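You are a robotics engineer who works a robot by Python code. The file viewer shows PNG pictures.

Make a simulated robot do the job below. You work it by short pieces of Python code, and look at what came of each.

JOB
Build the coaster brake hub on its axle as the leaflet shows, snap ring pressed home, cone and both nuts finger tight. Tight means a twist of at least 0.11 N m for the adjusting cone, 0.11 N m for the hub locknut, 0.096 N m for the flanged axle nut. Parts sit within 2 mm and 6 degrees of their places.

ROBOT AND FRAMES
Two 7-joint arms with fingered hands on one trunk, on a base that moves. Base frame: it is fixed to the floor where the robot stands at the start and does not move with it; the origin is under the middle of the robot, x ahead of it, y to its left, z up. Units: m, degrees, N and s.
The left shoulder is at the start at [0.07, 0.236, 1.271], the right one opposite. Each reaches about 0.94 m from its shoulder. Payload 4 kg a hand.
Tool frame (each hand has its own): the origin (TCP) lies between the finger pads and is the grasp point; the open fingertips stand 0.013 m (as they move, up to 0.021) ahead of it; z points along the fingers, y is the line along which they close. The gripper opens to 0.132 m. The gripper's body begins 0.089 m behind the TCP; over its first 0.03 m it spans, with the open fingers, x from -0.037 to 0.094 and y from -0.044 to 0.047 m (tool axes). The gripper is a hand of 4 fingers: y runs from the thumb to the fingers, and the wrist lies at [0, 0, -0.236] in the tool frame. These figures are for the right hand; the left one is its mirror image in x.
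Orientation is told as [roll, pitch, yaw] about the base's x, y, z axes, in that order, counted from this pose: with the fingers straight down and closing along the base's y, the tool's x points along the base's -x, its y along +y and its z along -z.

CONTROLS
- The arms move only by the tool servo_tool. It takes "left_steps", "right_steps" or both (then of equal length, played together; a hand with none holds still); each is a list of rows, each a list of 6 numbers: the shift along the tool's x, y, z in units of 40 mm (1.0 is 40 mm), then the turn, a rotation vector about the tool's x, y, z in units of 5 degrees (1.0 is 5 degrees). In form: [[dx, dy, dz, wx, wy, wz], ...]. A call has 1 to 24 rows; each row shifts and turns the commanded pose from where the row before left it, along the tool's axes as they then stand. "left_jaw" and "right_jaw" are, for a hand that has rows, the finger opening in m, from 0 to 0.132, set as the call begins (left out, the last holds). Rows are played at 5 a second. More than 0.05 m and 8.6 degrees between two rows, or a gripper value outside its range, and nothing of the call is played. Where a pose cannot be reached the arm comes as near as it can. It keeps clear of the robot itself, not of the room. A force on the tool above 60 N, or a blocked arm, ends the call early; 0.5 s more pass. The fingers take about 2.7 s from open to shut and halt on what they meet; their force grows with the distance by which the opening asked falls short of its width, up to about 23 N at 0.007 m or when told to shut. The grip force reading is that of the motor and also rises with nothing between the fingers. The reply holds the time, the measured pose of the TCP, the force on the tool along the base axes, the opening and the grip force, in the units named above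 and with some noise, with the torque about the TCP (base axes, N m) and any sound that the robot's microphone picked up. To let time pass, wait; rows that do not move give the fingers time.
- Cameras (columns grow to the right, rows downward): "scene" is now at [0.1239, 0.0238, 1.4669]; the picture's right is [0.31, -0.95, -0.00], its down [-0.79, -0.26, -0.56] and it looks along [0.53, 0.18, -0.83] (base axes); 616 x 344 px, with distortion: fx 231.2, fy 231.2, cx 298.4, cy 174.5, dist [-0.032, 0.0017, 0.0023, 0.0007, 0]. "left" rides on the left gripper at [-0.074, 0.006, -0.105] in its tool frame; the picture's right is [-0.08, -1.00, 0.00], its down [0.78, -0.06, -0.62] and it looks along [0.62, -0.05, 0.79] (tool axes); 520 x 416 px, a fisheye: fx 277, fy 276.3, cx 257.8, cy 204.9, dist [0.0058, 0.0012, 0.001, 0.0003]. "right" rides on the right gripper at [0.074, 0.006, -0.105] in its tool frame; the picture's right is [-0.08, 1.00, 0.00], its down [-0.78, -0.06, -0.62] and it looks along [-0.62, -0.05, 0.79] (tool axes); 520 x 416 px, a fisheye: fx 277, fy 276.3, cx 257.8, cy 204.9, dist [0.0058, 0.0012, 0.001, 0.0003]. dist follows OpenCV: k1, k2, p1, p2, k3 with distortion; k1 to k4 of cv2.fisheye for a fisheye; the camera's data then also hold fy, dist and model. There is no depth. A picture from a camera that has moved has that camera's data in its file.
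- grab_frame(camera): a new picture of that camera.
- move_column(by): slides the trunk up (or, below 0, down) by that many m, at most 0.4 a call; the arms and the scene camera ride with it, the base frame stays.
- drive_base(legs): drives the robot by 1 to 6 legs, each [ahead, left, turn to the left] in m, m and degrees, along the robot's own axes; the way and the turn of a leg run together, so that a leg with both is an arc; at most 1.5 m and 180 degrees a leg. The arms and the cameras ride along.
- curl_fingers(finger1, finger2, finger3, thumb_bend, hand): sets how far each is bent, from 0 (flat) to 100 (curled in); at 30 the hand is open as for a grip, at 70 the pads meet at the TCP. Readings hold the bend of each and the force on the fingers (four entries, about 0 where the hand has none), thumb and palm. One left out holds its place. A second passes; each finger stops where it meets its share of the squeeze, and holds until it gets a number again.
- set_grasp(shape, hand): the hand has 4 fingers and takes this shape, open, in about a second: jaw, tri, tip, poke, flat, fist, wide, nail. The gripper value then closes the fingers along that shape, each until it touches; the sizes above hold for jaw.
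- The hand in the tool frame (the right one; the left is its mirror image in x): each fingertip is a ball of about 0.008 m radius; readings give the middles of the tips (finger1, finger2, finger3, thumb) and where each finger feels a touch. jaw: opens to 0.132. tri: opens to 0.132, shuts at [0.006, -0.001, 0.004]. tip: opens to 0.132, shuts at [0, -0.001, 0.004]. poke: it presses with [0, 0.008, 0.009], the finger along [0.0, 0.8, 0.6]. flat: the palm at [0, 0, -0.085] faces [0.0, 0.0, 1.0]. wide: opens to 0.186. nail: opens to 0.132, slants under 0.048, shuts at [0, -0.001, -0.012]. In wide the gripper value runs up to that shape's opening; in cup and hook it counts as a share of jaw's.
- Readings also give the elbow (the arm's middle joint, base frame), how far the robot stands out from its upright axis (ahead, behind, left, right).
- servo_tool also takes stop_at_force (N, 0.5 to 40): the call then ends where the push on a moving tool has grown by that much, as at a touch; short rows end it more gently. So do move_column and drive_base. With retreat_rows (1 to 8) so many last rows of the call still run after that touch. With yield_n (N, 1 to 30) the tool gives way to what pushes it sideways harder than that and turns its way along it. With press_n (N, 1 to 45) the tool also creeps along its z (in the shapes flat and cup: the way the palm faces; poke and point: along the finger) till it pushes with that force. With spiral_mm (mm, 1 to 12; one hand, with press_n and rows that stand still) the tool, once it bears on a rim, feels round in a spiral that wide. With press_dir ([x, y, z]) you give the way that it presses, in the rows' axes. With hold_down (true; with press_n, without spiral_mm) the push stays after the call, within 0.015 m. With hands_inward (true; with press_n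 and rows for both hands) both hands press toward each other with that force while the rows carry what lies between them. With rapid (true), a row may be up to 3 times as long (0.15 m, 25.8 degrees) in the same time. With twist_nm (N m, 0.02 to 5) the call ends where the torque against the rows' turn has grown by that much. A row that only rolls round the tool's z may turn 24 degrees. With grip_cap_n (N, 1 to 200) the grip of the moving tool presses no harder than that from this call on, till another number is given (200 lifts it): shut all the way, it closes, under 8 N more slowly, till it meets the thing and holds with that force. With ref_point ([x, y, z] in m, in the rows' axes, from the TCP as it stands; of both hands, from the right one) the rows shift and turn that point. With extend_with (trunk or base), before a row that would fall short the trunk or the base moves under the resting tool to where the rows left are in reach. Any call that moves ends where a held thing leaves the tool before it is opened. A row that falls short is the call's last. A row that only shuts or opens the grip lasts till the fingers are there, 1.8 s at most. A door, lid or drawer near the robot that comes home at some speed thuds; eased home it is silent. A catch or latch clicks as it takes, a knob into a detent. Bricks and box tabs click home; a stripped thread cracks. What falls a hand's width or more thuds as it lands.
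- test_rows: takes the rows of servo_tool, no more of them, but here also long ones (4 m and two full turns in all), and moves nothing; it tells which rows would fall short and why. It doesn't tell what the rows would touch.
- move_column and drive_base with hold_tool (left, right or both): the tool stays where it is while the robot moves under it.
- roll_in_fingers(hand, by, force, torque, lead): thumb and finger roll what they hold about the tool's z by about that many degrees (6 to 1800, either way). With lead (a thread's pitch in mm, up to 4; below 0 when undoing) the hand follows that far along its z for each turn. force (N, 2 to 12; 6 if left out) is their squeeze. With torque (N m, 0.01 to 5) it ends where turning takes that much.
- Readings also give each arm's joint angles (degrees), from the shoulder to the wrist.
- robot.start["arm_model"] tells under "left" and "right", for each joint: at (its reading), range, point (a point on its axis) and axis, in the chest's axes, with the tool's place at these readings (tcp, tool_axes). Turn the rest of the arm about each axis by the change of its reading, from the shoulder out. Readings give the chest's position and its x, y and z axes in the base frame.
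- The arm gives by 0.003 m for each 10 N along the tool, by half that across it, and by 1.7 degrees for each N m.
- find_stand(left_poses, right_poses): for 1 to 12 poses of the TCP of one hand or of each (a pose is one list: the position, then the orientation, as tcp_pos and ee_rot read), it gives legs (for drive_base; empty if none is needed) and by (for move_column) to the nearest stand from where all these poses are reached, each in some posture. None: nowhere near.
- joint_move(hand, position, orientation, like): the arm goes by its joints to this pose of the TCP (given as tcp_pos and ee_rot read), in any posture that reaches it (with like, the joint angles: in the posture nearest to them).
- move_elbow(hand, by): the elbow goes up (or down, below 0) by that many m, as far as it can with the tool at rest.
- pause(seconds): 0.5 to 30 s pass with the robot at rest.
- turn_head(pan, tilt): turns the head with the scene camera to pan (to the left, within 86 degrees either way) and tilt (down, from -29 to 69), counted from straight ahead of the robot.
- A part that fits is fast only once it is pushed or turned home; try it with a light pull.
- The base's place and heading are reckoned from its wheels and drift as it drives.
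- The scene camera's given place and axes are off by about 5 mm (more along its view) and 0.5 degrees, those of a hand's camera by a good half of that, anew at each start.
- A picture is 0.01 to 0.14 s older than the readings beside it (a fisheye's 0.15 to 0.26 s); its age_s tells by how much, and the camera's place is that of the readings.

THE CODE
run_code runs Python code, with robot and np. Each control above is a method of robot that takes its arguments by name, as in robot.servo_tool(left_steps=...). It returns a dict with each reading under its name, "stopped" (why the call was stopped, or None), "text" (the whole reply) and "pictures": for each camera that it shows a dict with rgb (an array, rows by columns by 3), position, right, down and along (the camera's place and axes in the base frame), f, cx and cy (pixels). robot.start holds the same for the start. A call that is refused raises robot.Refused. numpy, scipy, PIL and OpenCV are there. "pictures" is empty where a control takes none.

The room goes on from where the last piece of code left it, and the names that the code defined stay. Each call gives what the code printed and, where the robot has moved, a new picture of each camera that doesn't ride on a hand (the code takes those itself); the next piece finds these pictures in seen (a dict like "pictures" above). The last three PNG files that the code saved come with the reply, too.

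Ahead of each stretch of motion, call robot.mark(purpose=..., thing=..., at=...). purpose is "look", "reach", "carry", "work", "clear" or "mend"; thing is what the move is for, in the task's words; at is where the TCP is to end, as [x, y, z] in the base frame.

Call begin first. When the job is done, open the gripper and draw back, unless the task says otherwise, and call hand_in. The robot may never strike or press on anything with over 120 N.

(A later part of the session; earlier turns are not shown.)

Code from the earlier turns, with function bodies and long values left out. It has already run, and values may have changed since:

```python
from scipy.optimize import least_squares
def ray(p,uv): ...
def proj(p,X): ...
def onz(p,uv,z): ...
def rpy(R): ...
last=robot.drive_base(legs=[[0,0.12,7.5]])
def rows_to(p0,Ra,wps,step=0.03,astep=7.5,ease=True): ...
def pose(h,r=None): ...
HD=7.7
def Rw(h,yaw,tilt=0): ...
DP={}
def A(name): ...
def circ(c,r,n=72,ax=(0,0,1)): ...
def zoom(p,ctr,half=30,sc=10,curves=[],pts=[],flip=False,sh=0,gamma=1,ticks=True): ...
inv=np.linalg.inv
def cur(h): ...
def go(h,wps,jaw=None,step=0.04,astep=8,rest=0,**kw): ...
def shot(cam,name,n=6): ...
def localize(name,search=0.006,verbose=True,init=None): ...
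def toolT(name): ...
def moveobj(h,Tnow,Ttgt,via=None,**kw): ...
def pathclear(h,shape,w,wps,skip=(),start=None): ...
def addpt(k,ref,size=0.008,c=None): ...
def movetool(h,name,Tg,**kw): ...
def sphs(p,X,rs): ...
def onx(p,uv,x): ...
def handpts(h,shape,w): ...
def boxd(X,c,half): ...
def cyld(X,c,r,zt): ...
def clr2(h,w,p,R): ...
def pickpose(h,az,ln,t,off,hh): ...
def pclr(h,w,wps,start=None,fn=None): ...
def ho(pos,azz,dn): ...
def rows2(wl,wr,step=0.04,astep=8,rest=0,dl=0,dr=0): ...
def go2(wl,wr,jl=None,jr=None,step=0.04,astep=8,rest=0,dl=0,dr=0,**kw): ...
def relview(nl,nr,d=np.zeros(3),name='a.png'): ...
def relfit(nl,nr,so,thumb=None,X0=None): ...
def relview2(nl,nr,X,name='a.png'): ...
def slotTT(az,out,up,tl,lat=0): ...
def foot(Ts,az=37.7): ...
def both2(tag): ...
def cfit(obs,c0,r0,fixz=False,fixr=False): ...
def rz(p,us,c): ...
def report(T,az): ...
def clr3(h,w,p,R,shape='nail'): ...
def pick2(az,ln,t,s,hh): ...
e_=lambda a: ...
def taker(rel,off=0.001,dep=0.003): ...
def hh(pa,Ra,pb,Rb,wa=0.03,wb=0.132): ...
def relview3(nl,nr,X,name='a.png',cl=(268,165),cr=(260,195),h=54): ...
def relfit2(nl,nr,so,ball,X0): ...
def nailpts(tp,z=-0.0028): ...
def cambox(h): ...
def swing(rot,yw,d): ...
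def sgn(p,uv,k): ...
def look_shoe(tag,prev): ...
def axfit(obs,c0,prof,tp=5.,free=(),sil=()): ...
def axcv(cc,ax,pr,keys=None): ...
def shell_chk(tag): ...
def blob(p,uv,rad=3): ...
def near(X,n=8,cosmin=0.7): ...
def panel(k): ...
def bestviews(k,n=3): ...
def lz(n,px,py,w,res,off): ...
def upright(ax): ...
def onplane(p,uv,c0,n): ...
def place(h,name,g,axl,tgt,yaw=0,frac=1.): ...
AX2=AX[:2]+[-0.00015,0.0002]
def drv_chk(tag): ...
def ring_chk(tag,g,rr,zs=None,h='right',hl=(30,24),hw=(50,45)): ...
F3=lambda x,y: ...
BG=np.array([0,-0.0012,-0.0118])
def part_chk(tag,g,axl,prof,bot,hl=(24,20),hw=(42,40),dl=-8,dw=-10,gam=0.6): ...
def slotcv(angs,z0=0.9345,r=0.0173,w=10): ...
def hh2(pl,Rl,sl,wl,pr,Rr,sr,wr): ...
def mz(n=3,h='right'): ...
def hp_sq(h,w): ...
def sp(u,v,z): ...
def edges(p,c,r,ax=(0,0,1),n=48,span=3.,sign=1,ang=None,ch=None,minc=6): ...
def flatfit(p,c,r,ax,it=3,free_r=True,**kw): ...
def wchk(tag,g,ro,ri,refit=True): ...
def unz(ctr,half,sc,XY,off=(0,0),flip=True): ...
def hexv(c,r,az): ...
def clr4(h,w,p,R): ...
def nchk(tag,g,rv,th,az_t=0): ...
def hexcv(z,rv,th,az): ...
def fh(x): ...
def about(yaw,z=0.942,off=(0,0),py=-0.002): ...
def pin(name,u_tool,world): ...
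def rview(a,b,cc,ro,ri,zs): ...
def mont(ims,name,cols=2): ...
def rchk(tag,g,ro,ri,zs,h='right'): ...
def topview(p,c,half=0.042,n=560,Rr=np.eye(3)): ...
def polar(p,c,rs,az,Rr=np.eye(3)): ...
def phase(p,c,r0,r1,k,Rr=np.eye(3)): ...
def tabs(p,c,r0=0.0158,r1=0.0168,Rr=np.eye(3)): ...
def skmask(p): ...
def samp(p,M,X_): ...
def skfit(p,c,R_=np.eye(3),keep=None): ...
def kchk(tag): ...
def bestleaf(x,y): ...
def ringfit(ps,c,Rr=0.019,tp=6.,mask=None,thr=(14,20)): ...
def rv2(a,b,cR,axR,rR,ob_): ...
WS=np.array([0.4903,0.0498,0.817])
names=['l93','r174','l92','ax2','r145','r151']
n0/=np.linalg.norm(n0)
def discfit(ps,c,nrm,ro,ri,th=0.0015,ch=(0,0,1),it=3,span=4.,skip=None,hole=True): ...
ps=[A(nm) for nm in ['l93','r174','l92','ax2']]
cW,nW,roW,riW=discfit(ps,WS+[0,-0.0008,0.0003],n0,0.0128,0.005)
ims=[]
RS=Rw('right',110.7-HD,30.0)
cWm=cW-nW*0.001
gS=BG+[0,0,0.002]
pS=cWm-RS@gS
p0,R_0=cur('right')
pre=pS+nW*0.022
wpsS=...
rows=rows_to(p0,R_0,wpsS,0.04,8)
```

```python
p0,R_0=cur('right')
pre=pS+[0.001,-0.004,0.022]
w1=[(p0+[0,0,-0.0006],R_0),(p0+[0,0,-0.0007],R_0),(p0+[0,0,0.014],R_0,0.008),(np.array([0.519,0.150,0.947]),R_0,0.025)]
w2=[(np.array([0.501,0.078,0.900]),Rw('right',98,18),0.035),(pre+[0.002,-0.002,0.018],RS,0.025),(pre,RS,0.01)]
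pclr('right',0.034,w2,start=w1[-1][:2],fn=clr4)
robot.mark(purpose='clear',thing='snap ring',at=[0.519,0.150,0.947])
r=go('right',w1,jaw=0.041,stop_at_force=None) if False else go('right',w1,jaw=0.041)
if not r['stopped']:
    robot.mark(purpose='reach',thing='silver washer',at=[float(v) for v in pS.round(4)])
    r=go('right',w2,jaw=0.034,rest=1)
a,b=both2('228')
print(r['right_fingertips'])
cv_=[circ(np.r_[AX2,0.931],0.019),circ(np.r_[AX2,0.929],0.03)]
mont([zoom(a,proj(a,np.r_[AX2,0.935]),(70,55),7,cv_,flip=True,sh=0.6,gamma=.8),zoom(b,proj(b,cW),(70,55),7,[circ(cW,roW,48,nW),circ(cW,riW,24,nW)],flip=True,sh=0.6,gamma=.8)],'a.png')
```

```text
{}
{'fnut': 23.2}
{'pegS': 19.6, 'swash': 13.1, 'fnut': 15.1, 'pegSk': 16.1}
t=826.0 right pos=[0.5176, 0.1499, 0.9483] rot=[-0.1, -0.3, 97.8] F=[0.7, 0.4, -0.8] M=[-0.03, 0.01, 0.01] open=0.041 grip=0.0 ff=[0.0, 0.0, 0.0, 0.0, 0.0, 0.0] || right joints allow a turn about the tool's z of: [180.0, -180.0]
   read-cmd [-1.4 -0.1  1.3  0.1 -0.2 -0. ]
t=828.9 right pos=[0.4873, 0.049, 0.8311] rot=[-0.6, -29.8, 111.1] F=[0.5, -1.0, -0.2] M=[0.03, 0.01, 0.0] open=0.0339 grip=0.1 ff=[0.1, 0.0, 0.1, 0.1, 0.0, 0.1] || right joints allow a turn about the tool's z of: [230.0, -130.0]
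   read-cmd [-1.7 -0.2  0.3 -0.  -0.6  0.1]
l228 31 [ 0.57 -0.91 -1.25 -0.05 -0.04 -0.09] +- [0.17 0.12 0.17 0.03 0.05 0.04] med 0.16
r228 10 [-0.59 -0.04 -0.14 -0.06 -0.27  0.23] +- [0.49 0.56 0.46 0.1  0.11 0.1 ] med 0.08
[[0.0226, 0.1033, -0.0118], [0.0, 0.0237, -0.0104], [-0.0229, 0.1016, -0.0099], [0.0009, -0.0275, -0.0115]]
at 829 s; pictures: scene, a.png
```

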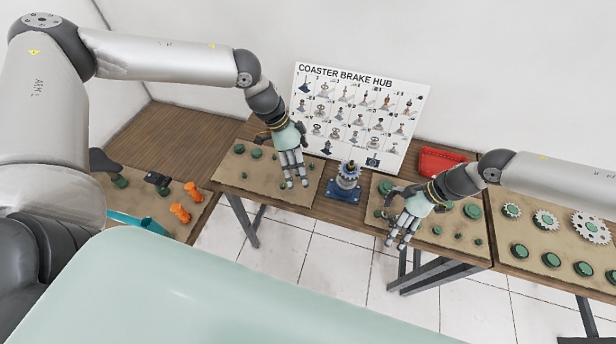

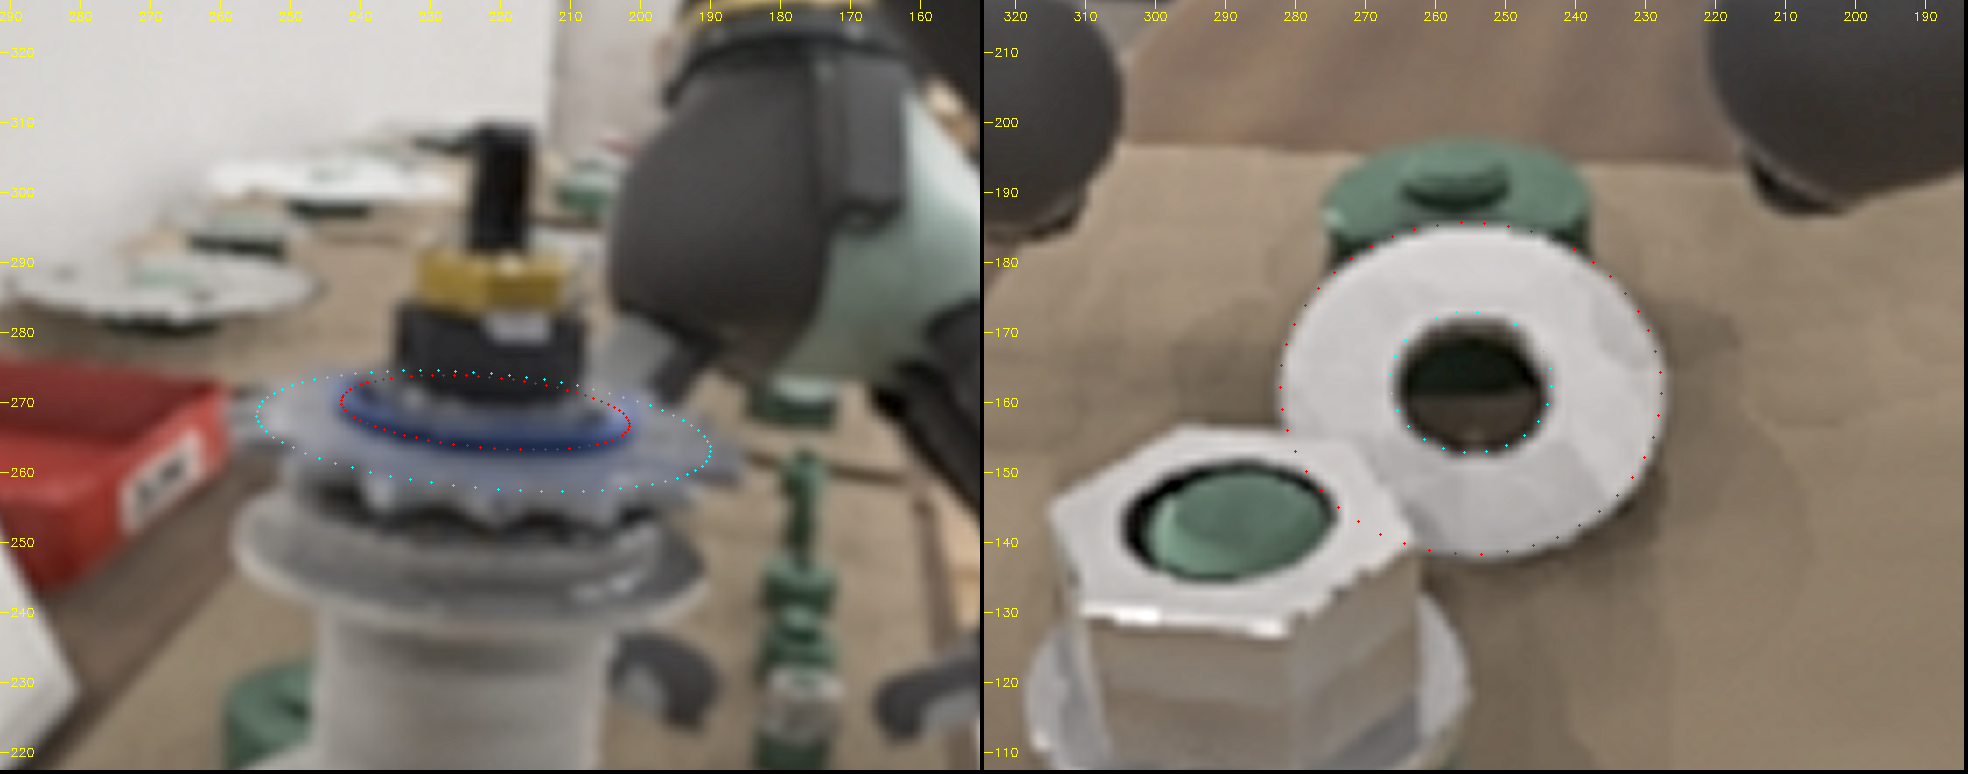

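```python
ps=[A(nm) for nm in ['l93','r174','l92','ax2','r228']]
cW2,nW2,roW2,riW2=discfit(ps,cW,nW,roW,0.005,th=0.002,skip=[None]*4+[lambda u: not (u[0]>258 and u[1]<160)])
Tt=toolT('r228'); print('tool',Tt[:3,3].round(4),rpy(Tt[:3,:3]).round(1),'cmd',cur('right')[0].round(4))
ft=np.array(last['right_fingertips']); print('balls',(ft[[1,3]]@Tt[:3,:3].T+Tt[:3,3]).round(4))
cWm=cW2-nW2*0.001
print('washer in tool',(Tt[:3,:3].T@(cWm-Tt[:3,3])*1000).round(1),'normal in tool',(Tt[:3,:3].T@nW2).round(3))
# flanged nut
cF=np.array([0.4913,0.0125,0.832])
ims=[]
for nm in ['r228','r174','l93','r145']:
    p=A(nm); d=np.linalg.norm(p['position']-cF); hw=int(0.02*277/d)+4
    V=hexv(cF,0.0087,7.7); E=np.concatenate([np.linspace(V[i],V[(i+1)%6],8) for i in range(6)])
    ims.append(zoom(p,proj(p,cF-[0,0,0.004]),(hw,hw),max(3,int(400/hw)),[E,circ(cF,0.00475,24),circ(cF-[0,0,0.011],0.0105,48)],sh=0.5,gamma=1.2,flip=True))
    print(nm,proj(p,cF-[0,0,0.004]).round(1),hw,max(3,int(400/hw)))
mont(ims,'a.png',2)
```

```text
disc top centre [491.06  48.47 818.36] n [ 0.172 -0.47   0.866] tilt 30.0 az -69.9 ro 12.15 ri 5.34 rms 0.52 sd [0.03 0.02 0.04 0.31 0.3  0.02 0.03]
tool [0.4879 0.0489 0.8309] [ -0.5 -29.8 111.2] cmd [0.489  0.0492 0.8308]
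balls [[0.4675 0.0356 0.8397]
 [0.5158 0.0527 0.8406]]
washer in tool [ 7.6 -2.7 11.1] normal in tool [ 0.004  0.001 -1.   ]
r228 [286.6 134.7] 66 6
r174 [246.3 100.5] 52 7
l93 [493.8 111.8] 45 8
r145 [267.4 286.9] 39 10
at 829 s; pictures: a.png
```

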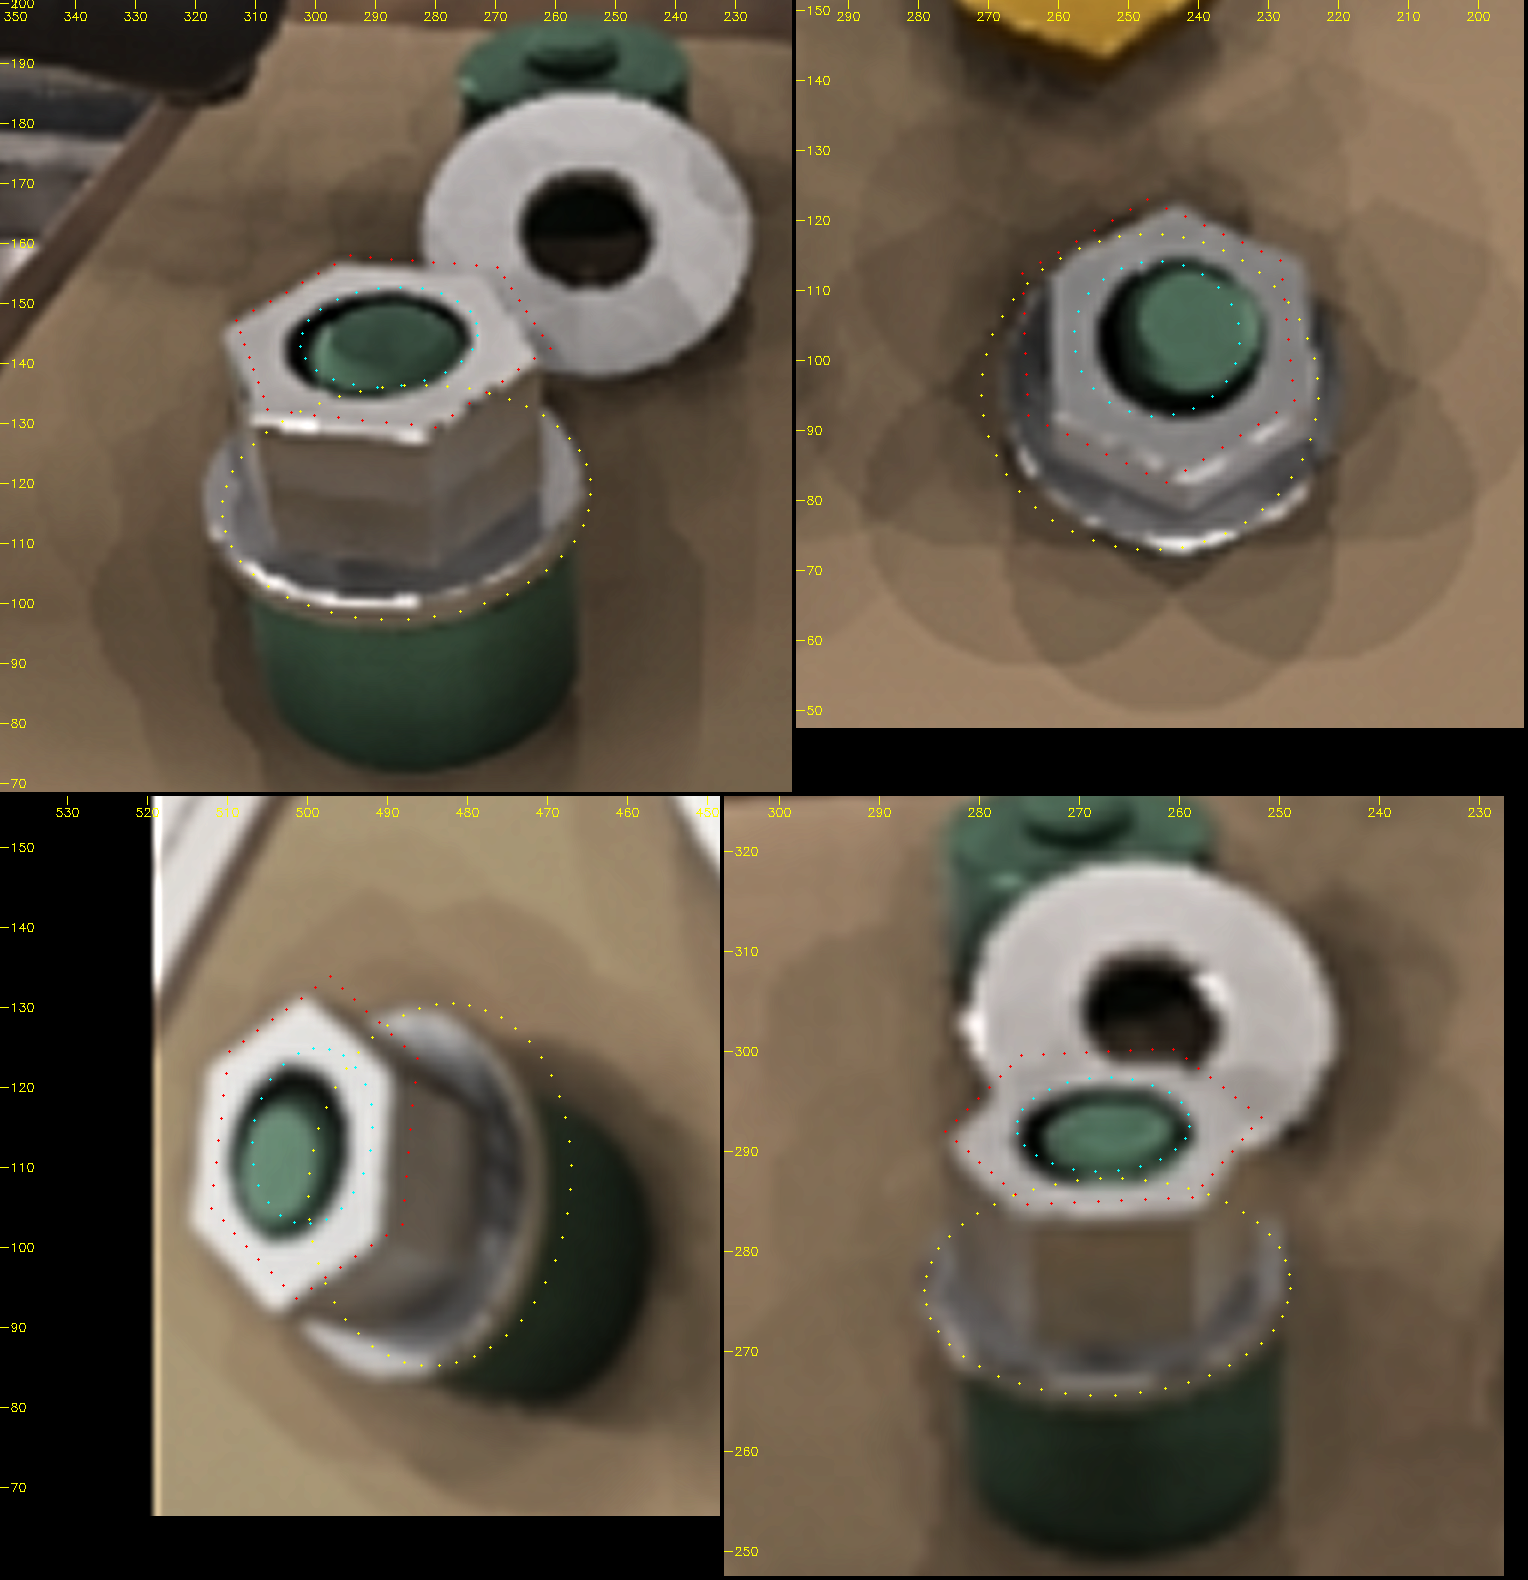

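```python
pc,Rc=cur('right'); d_t=Tt[:3,:3].T@(cWm-Tt[:3,3])-np.array([0.0003,-0.0019,-0.0093]); dW=Tt[:3,:3]@d_t; print(dW.round(4),(pc+dW).round(4))
r=go('right',[(pc+dW+[0,0,0.006],Rc,0.006),(pc+dW+[0,0,0.0005],Rc,0.003)],stop_at_force=2.0,rest=1)
shot('right','r229'); b=localize('r229',init=DP['r228']); Tt=toolT('r229')
print('tool',Tt[:3,3].round(4),'washer in tool',(Tt[:3,:3].T@(cWm-Tt[:3,3])*1000).round(1)); ft=np.array(last['right_fingertips']); print(ft, last['right_touch'] if 'right_touch' in last else None)
ln=np.linspace(ft[1],ft[3],30)@Tt[:3,:3].T+Tt[:3,3]
mont([zoom(b,proj(b,cW2),(80,55),10,[circ(cW2,roW,48,nW2),circ(cW2,0.005,24,nW2),ln],flip=True,sh=0.6,gamma=.8)],'a.png')
```

```text
[-0.0005  0.0039 -0.0213] [0.4885 0.0531 0.8095]
t=830.3 right pos=[0.4873, 0.054, 0.8106] rot=[-0.6, -29.8, 111.1] F=[0.4, 0.4, -0.5] M=[-0.04, -0.01, -0.02] open=0.0339 grip=0.1 ff=[0.0, 0.0, 0.1, 0.0, 0.0, 0.0] || right joints allow a turn about the tool's z of: [230.0, -130.0]
   read-cmd [-1.2  0.9  0.6 -0.  -0.6  0.1]
r229 7 [-0.41  0.36  1.13 -0.04 -0.27  0.21] +- [0.61 0.72 0.51 0.11 0.13 0.11] med 0.08
tool [0.4879 0.0537 0.8113] washer in tool [ 1.8 -1.1 -8.1]
[[ 0.0226  0.1033 -0.0118]
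 [ 0.      0.0237 -0.0104]
 [-0.0229  0.1016 -0.0099]
 [ 0.0009 -0.0275 -0.0115]] None
at 830 s; pictures: scene, a.png
```

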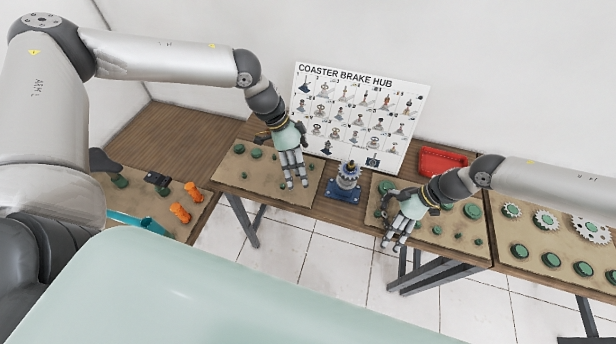

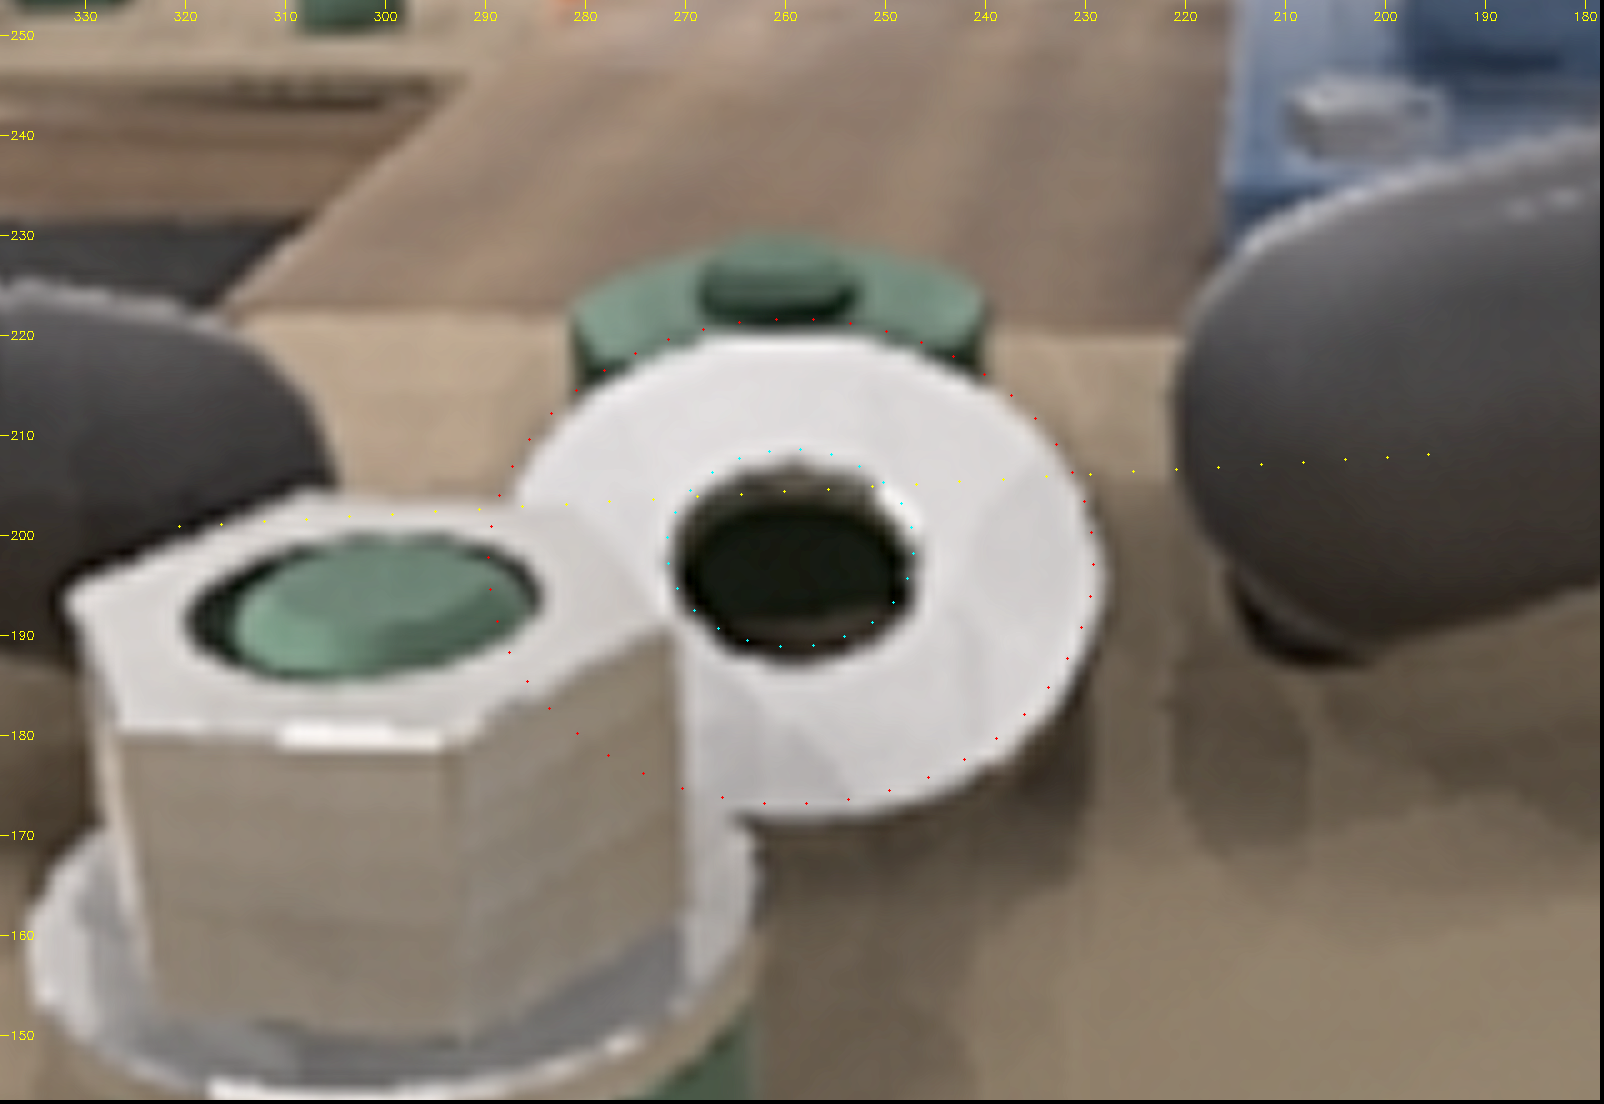

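```python
pc,Rc=cur('right'); dW=Rc@np.array([0.0020,0.0005,0.0017]); print(dW)
r=go('right',[(pc+dW,Rc,0.0015)],stop_at_force=1.5,rest=1)
print(r['stopped'])
shot('right','r230'); b=localize('r230',init=DP['r228']); Tt=toolT('r230')
print('tool',Tt[:3,3].round(4),'washer in tool',(Tt[:3,:3].T@(cWm-Tt[:3,3])*1000).round(1)); ft=np.array(last['right_fingertips'])
ln=np.linspace(ft[1],ft[3],30)@Tt[:3,:3].T+Tt[:3,3]
im1=zoom(b,proj(b,cW2),(80,45),10,[circ(cW2,roW,48,nW2),circ(cW2,0.005,24,nW2),ln],flip=True,sh=0.6,gamma=.8)
wt=Tt[:3,:3].T@(cWm-Tt[:3,3])*1000
if abs(wt[0]-0.3)<1.5 and -12.5<wt[2]<-8.3:
    r=go('right',[],jaw=0.0,rest=5,grip_cap_n=5)
    print(r['right_fingertips'],r.get('right_touch'))
    shot('right','r231'); b=localize('r231',init=DP['r230'])
    im2=zoom(b,proj(b,cW2),(80,45),10,[circ(cW2,roW,48,nW2),circ(cW2,0.005,24,nW2)],flip=True,sh=0.6,gamma=.8)
    mont([im1,im2],'a.png',1)
else: mont([im1],'a.png',1)
```

```text
[-0.0002 -0.001  -0.0025]
t=831.4 right pos=[0.4867, 0.0542, 0.809] rot=[-0.6, -29.8, 111.1] F=[-0.3, 0.1, -0.3] M=[-0.04, -0.03, 0.0] open=0.0336 grip=0.0 ff=[0.1, 0.0, 0.0, 0.0, 0.2, 0.1] STOPPED: stopped in row 3 (right hand): the force on the tool changed by as much as was asked; the commanded pose now lies on the row's line, as far along as the tool got || right joints allow a turn about the tool's z of: [230.0, -130.0] | stopped in row 3 (right hand): the force on the tool changed by as much as was asked; the commanded pose now lies on the row's line, as far along as the tool got
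stopped in row 3 (right hand): the force on the tool changed by as much as was asked; the commanded pose now lies on the row's line, as far along as the tool got
r230 7 [ 0.03  0.41  0.02 -0.14 -0.08  0.15] +- [0.89 1.05 0.7  0.14 0.19 0.16] med 0.05
tool [0.4873 0.0541 0.8091] washer in tool [  1.2  -1.6 -10.3]
t=833.6 right pos=[0.4882, 0.0533, 0.81] rot=[-0.6, -29.9, 111.2] F=[0.6, 0.6, 3.0] M=[-0.01, 0.0, -0.01] open=0.0176 grip=5.0 ff=[0.0, 4.4, 0.0, 0.0, 4.5, 0.1] || right joints allow a turn about the tool's z of: [230.0, -130.0]
   read-cmd [ 1.5 -0.9  1.   0.1  0.   0.1]
[[0.0222, 0.0835, 0.001], [-0.0004, 0.015, -0.0113], [-0.0227, 0.0894, -0.0009], [0.0, -0.0209, -0.012]] [None, [0.0049, 0.0098, -0.0035], None, [0.0063, -0.0141, -0.0027]]
r231 8 [-0.14 -0.01  0.42 -0.16 -0.06  0.08] +- [0.6  0.69 0.51 0.1  0.13 0.11] med 0.11
at 834 s; pictures: scene, a.png
```

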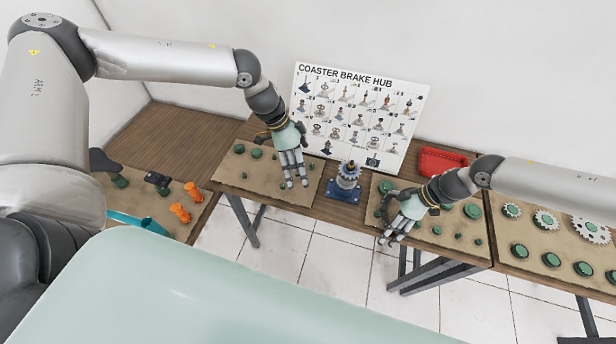

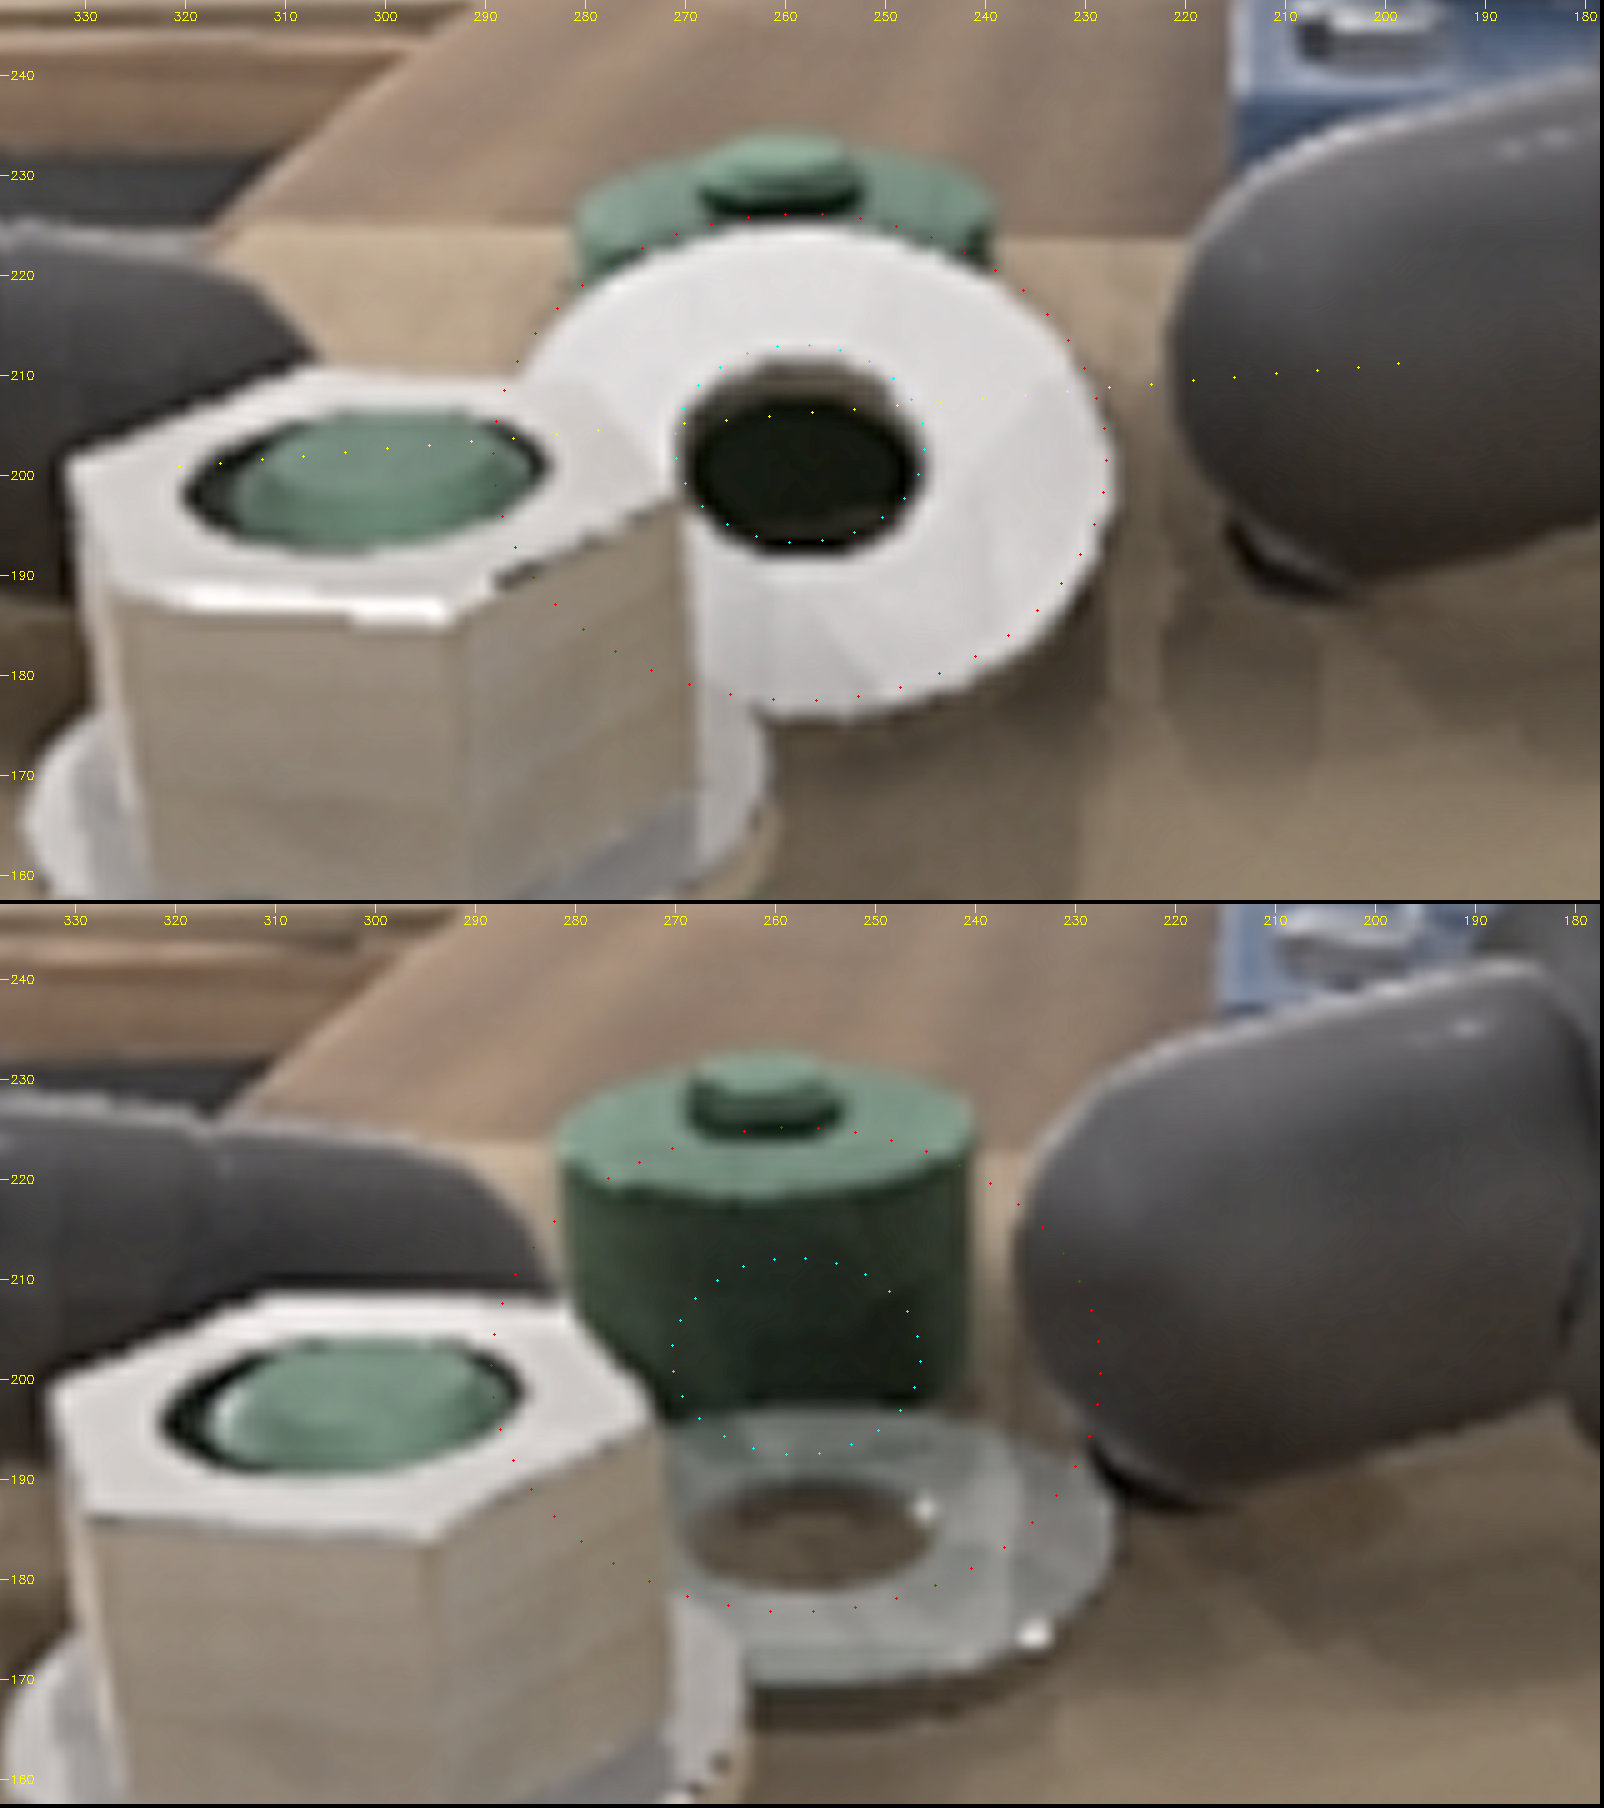

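```python
b=A('r231'); Tt=toolT('r231'); tc=np.array([[0.0049,0.0098,-0.0035],[0.0063,-0.0141,-0.0027]])@Tt[:3,:3].T+Tt[:3,3]; print(tc.round(4),tc.mean(0).round(4))
for z in (0.8105,0.811,0.812): print(z,onz(b,[256.5,184.7],z).round(4), onz(b,[226.2,185.5],z).round(4))
c0=onz(b,[256.5,184.7],0.8112)
mont([zoom(b,proj(b,c0),(50,30),16,[circ(c0,0.0122,72),circ(c0,0.005,36),circ(c0-[0,0,0.002],0.0122,72)],pts=list(tc),flip=True,sh=0.6,gamma=.8)],'a.png')
```

```text
[[0.4802 0.0446 0.8102]
 [0.5028 0.0523 0.8091]] [0.4915 0.0484 0.8096]
0.8105 [0.4915 0.0483 0.8105] [0.5035 0.052  0.8105]
0.811 [0.4918 0.0473 0.811 ] [0.5037 0.051  0.811 ]
0.812 [0.4924 0.0454 0.812 ] [0.504 0.049 0.812]
at 834 s; pictures: a.png
```

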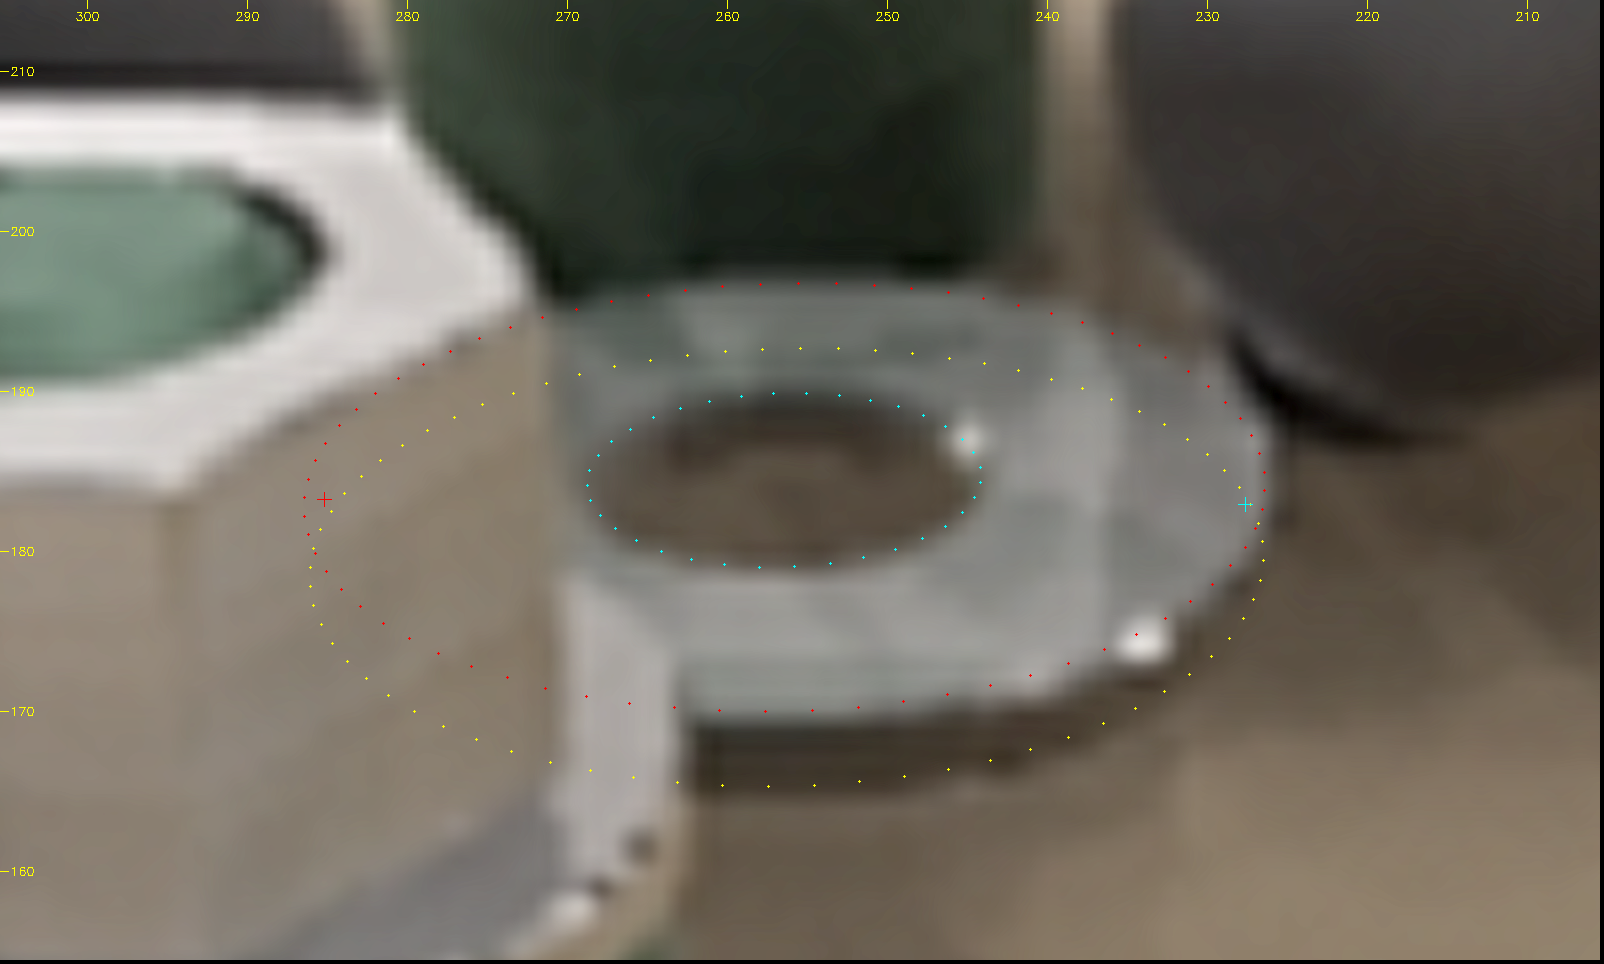

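```python
cWf=np.array([0.4918,0.0470,0.811]); RF=Rw('right',101,0)
pc,Rc=cur('right'); bias=Tt[:3,3]-pose('right')[0]; print('bias',bias.round(4))
pF=np.r_[cWf[:2],0.8100]-RF@np.array([0,-0.002,0]); 
Rmid=Rw('right',102,15); pmid=np.r_[cWf[:2],0.8135]-Rmid@np.array([0.002,-0.002,0.0])
w_=[(pc+[0,0,0.0005],Rc),(pc+[0,0,0.004],Rc),(pmid,Rmid),(pF+[0,0,0.002],RF)]
pclr('right',0.028,w_,fn=clr3)
robot.mark(purpose='mend',thing='silver washer',at=[float(v) for v in (pF-[0,0,0.0045]).round(4)])
r=go('right',w_,jaw=0.028,rest=1,astep=6)
shot('right','r232'); b=localize('r232'); Tt=toolT('r232')
c1,r1=flatfit(b,cWf,0.0125,(0,0,1),sign=0,ch=(0,0,1),span=3)
print('tool',Tt[:3,3].round(4),'washer in tool',(Tt[:3,:3].T@(c1-Tt[:3,3])*1000).round(1)); ft=np.array(last['right_fingertips']); print(ft)
ln=np.linspace([0,0.018,-0.003],[0,-0.022,-0.003],30)@Tt[:3,:3].T+Tt[:3,3]; ln[:,2]=0.811
mont([zoom(b,proj(b,c1),(70,45),10,[circ(c1,r1,48),circ(c1,0.005,24),ln],flip=True,sh=0.6,gamma=.8)],'a.png')
```

```text
bias [-0.001   0.0004 -0.0003]
{'mat': 2.5, 'pegS': 8.8, 'swash': 0.6, 'fnut': 18.4, 'sret': 20.7, 'pegSk': 8.7}
{'mat': 3.3, 'pegS': 8.8, 'swash': 0.6, 'fnut': 18.4, 'sret': 21.4, 'pegSk': 9.1}
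{'mat': 6.7, 'pegS': 9.1, 'swash': 0.6, 'fnut': 14.9, 'pegSk': 11.2}
{'mat': 6.9, 'pegS': 11.5, 'swash': 1.2, 'fnut': 15.1, 'pegSk': 12.3}
t=836.7 right pos=[0.4907, 0.0459, 0.8142] rot=[-0.2, 0.0, 108.7] F=[-0.1, -0.1, 0.1] M=[-0.03, -0.01, -0.01] open=0.0285 grip=0.1 ff=[0.1, 0.0, 0.0, 0.1, 0.1, 0.0] || right joints allow a turn about the tool's z of: [210.0, -150.0]
   read-cmd [ 0.8 -0.5  2.2  0.1 -0.2 -0. ]
r232 7 [ 0.26  0.87 -0.04  0.   -0.03 -0.09] +- [0.19 0.33 0.29 0.07 0.09 0.06] med 0.07
flatfit [492.4   45.51 811.  ] r 12.48 48 rms 0.10
tool [0.4907 0.0469 0.8127] washer in tool [ 1.8 -1.1  1.8]
[[ 0.023   0.1014 -0.012 ]
 [-0.001   0.0223 -0.0109]
 [-0.0235  0.0983 -0.0084]
 [-0.0001 -0.0231 -0.0135]]
at 837 s; pictures: scene, a.png
```

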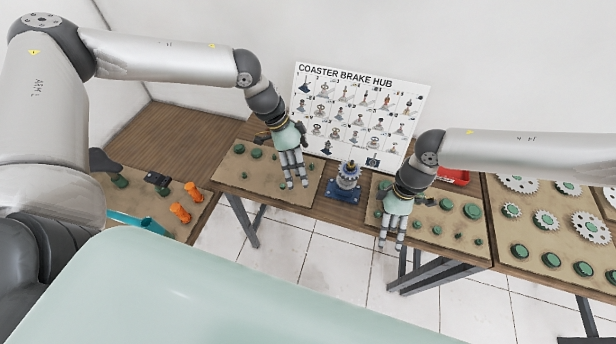

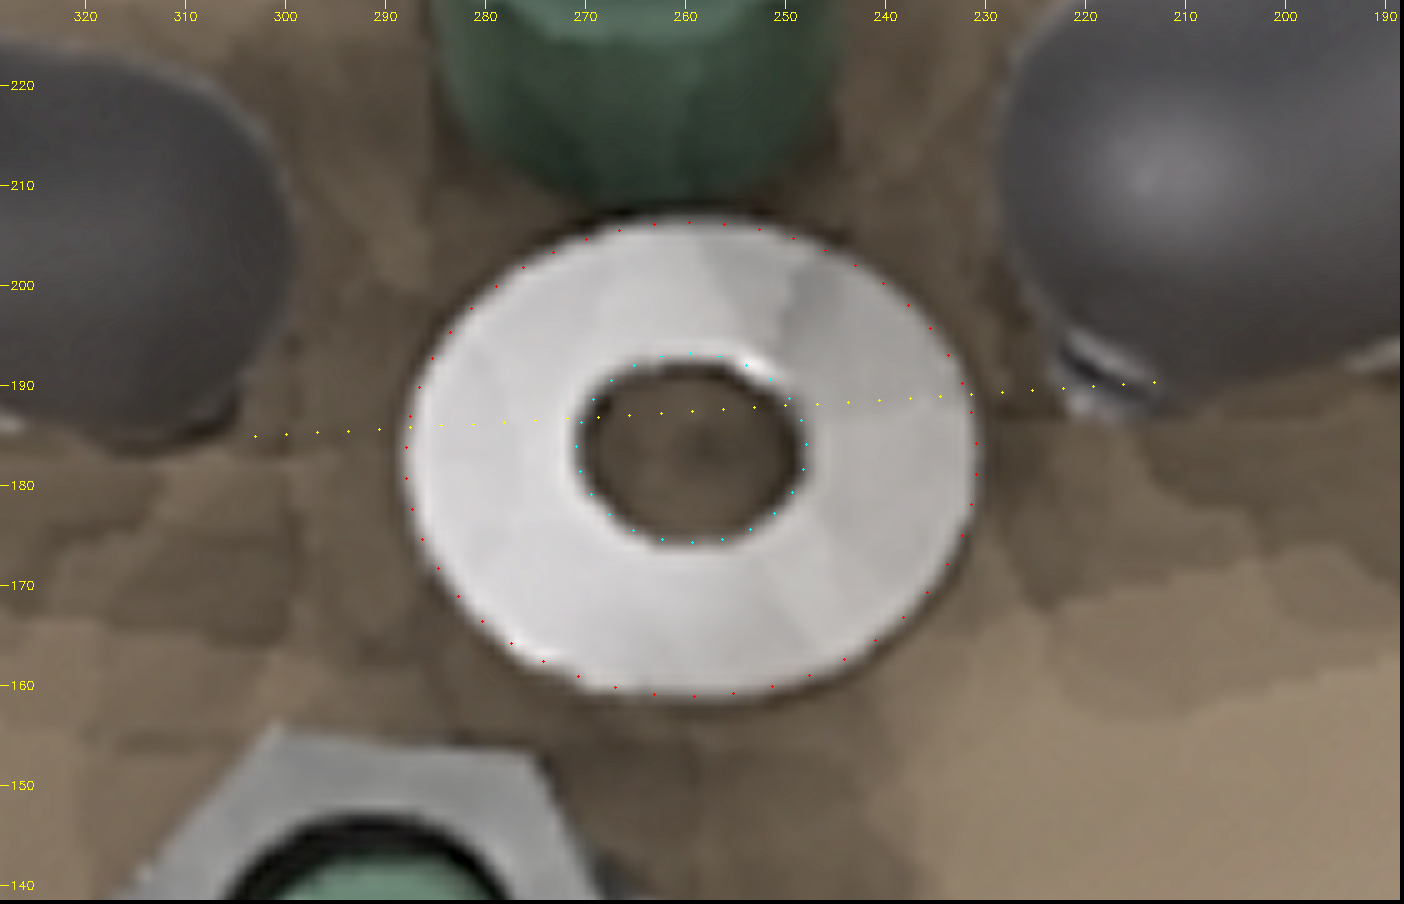

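```python
pc,Rc=cur('right'); d_=Rc@np.array([0.0016,0.0003,0]); d_[2]=0
r=go('right',[(pc+d_+[0,0,-0.003],Rc,0.003),(pc+d_+[0,0,-0.010],Rc,0.0015)],stop_at_force=2.0)
shot('right','r233'); b=localize('r233',init=DP['r232']); Tt=toolT('r233')
c1,r1=flatfit(b,c1,0.0125,(0,0,1),sign=-1,ch=(0,0,1),span=3); wt=Tt[:3,:3].T@(c1-Tt[:3,3])*1000
print('tool',Tt[:3,3].round(4),'washer in tool',wt.round(1))
im1=zoom(b,proj(b,c1),(70,35),10,[circ(c1,r1,48),circ(c1,0.005,24)],flip=True,sh=0.6,gamma=.8); ims=[im1]
if r['stopped'] and abs(wt[0])<1.6 and wt[2]<-3.5:
    r=go('right',[],jaw=0.0,rest=5,grip_cap_n=5,press_n=3)
    print(r['right_fingertips'],r.get('right_touch'))
    shot('right','r234'); b=localize('r234',init=DP['r233'])
    ims.append(zoom(b,proj(b,c1),(70,35),10,[circ(c1,r1,48),circ(c1,0.005,24)],flip=True,sh=0.6,gamma=.8))
mont(ims,'a.png',1)
```

```text
t=838.5 right pos=[0.4889, 0.0445, 0.806] rot=[-0.2, 0.0, 108.7] F=[-0.2, -0.5, 0.8] M=[-0.01, 0.01, -0.01] open=0.0279 grip=0.1 ff=[0.1, 0.5, 0.0, 0.1, 0.6, 0.1] STOPPED: stopped in row 6 (right hand): the force on the tool changed by as much as was asked; the commanded pose now lies on the row's line, as far along as the tool got || right joints allow a turn about the tool's z of: [210.0, -150.0] | stopped in row 6 (right hand): the force on the tool changed by as much as was asked; the commanded pose now lies on the row's line, as far along as the tool got
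r233 6 [ 0.85 -0.43  0.26 -0.28 -0.07  0.11] +- [0.2  0.29 0.27 0.07 0.09 0.07] med 0.17
flatfit [492.35  45.29 811.  ] r 12.64 48 rms 0.15
tool [0.4903 0.0441 0.8064] washer in tool [-0.4 -2.3 -4.6]
t=840.5 right pos=[0.4888, 0.0447, 0.8057] rot=[-0.2, 0.0, 108.7] F=[-0.2, -0.5, 2.3] M=[0.0, -0.01, 0.0] open=0.019 grip=4.9 ff=[0.1, 4.7, 0.0, 0.0, 5.4, 0.1] || right joints allow a turn about the tool's z of: [210.0, -150.0]
[[0.023, 0.0823, 0.001], [0.0002, 0.0166, -0.011], [-0.0229, 0.0907, -0.0024], [-0.0003, -0.0193, -0.0132]] [None, [0.0005, 0.0123, -0.0054], None, [0.0002, -0.0155, -0.0042]]
r234 5 [ 0.68  0.54 -0.26 -0.23 -0.12  0.05] +- [0.25 0.72 0.58 0.14 0.12 0.09] med 0.05
at 841 s; pictures: scene, a.png
```

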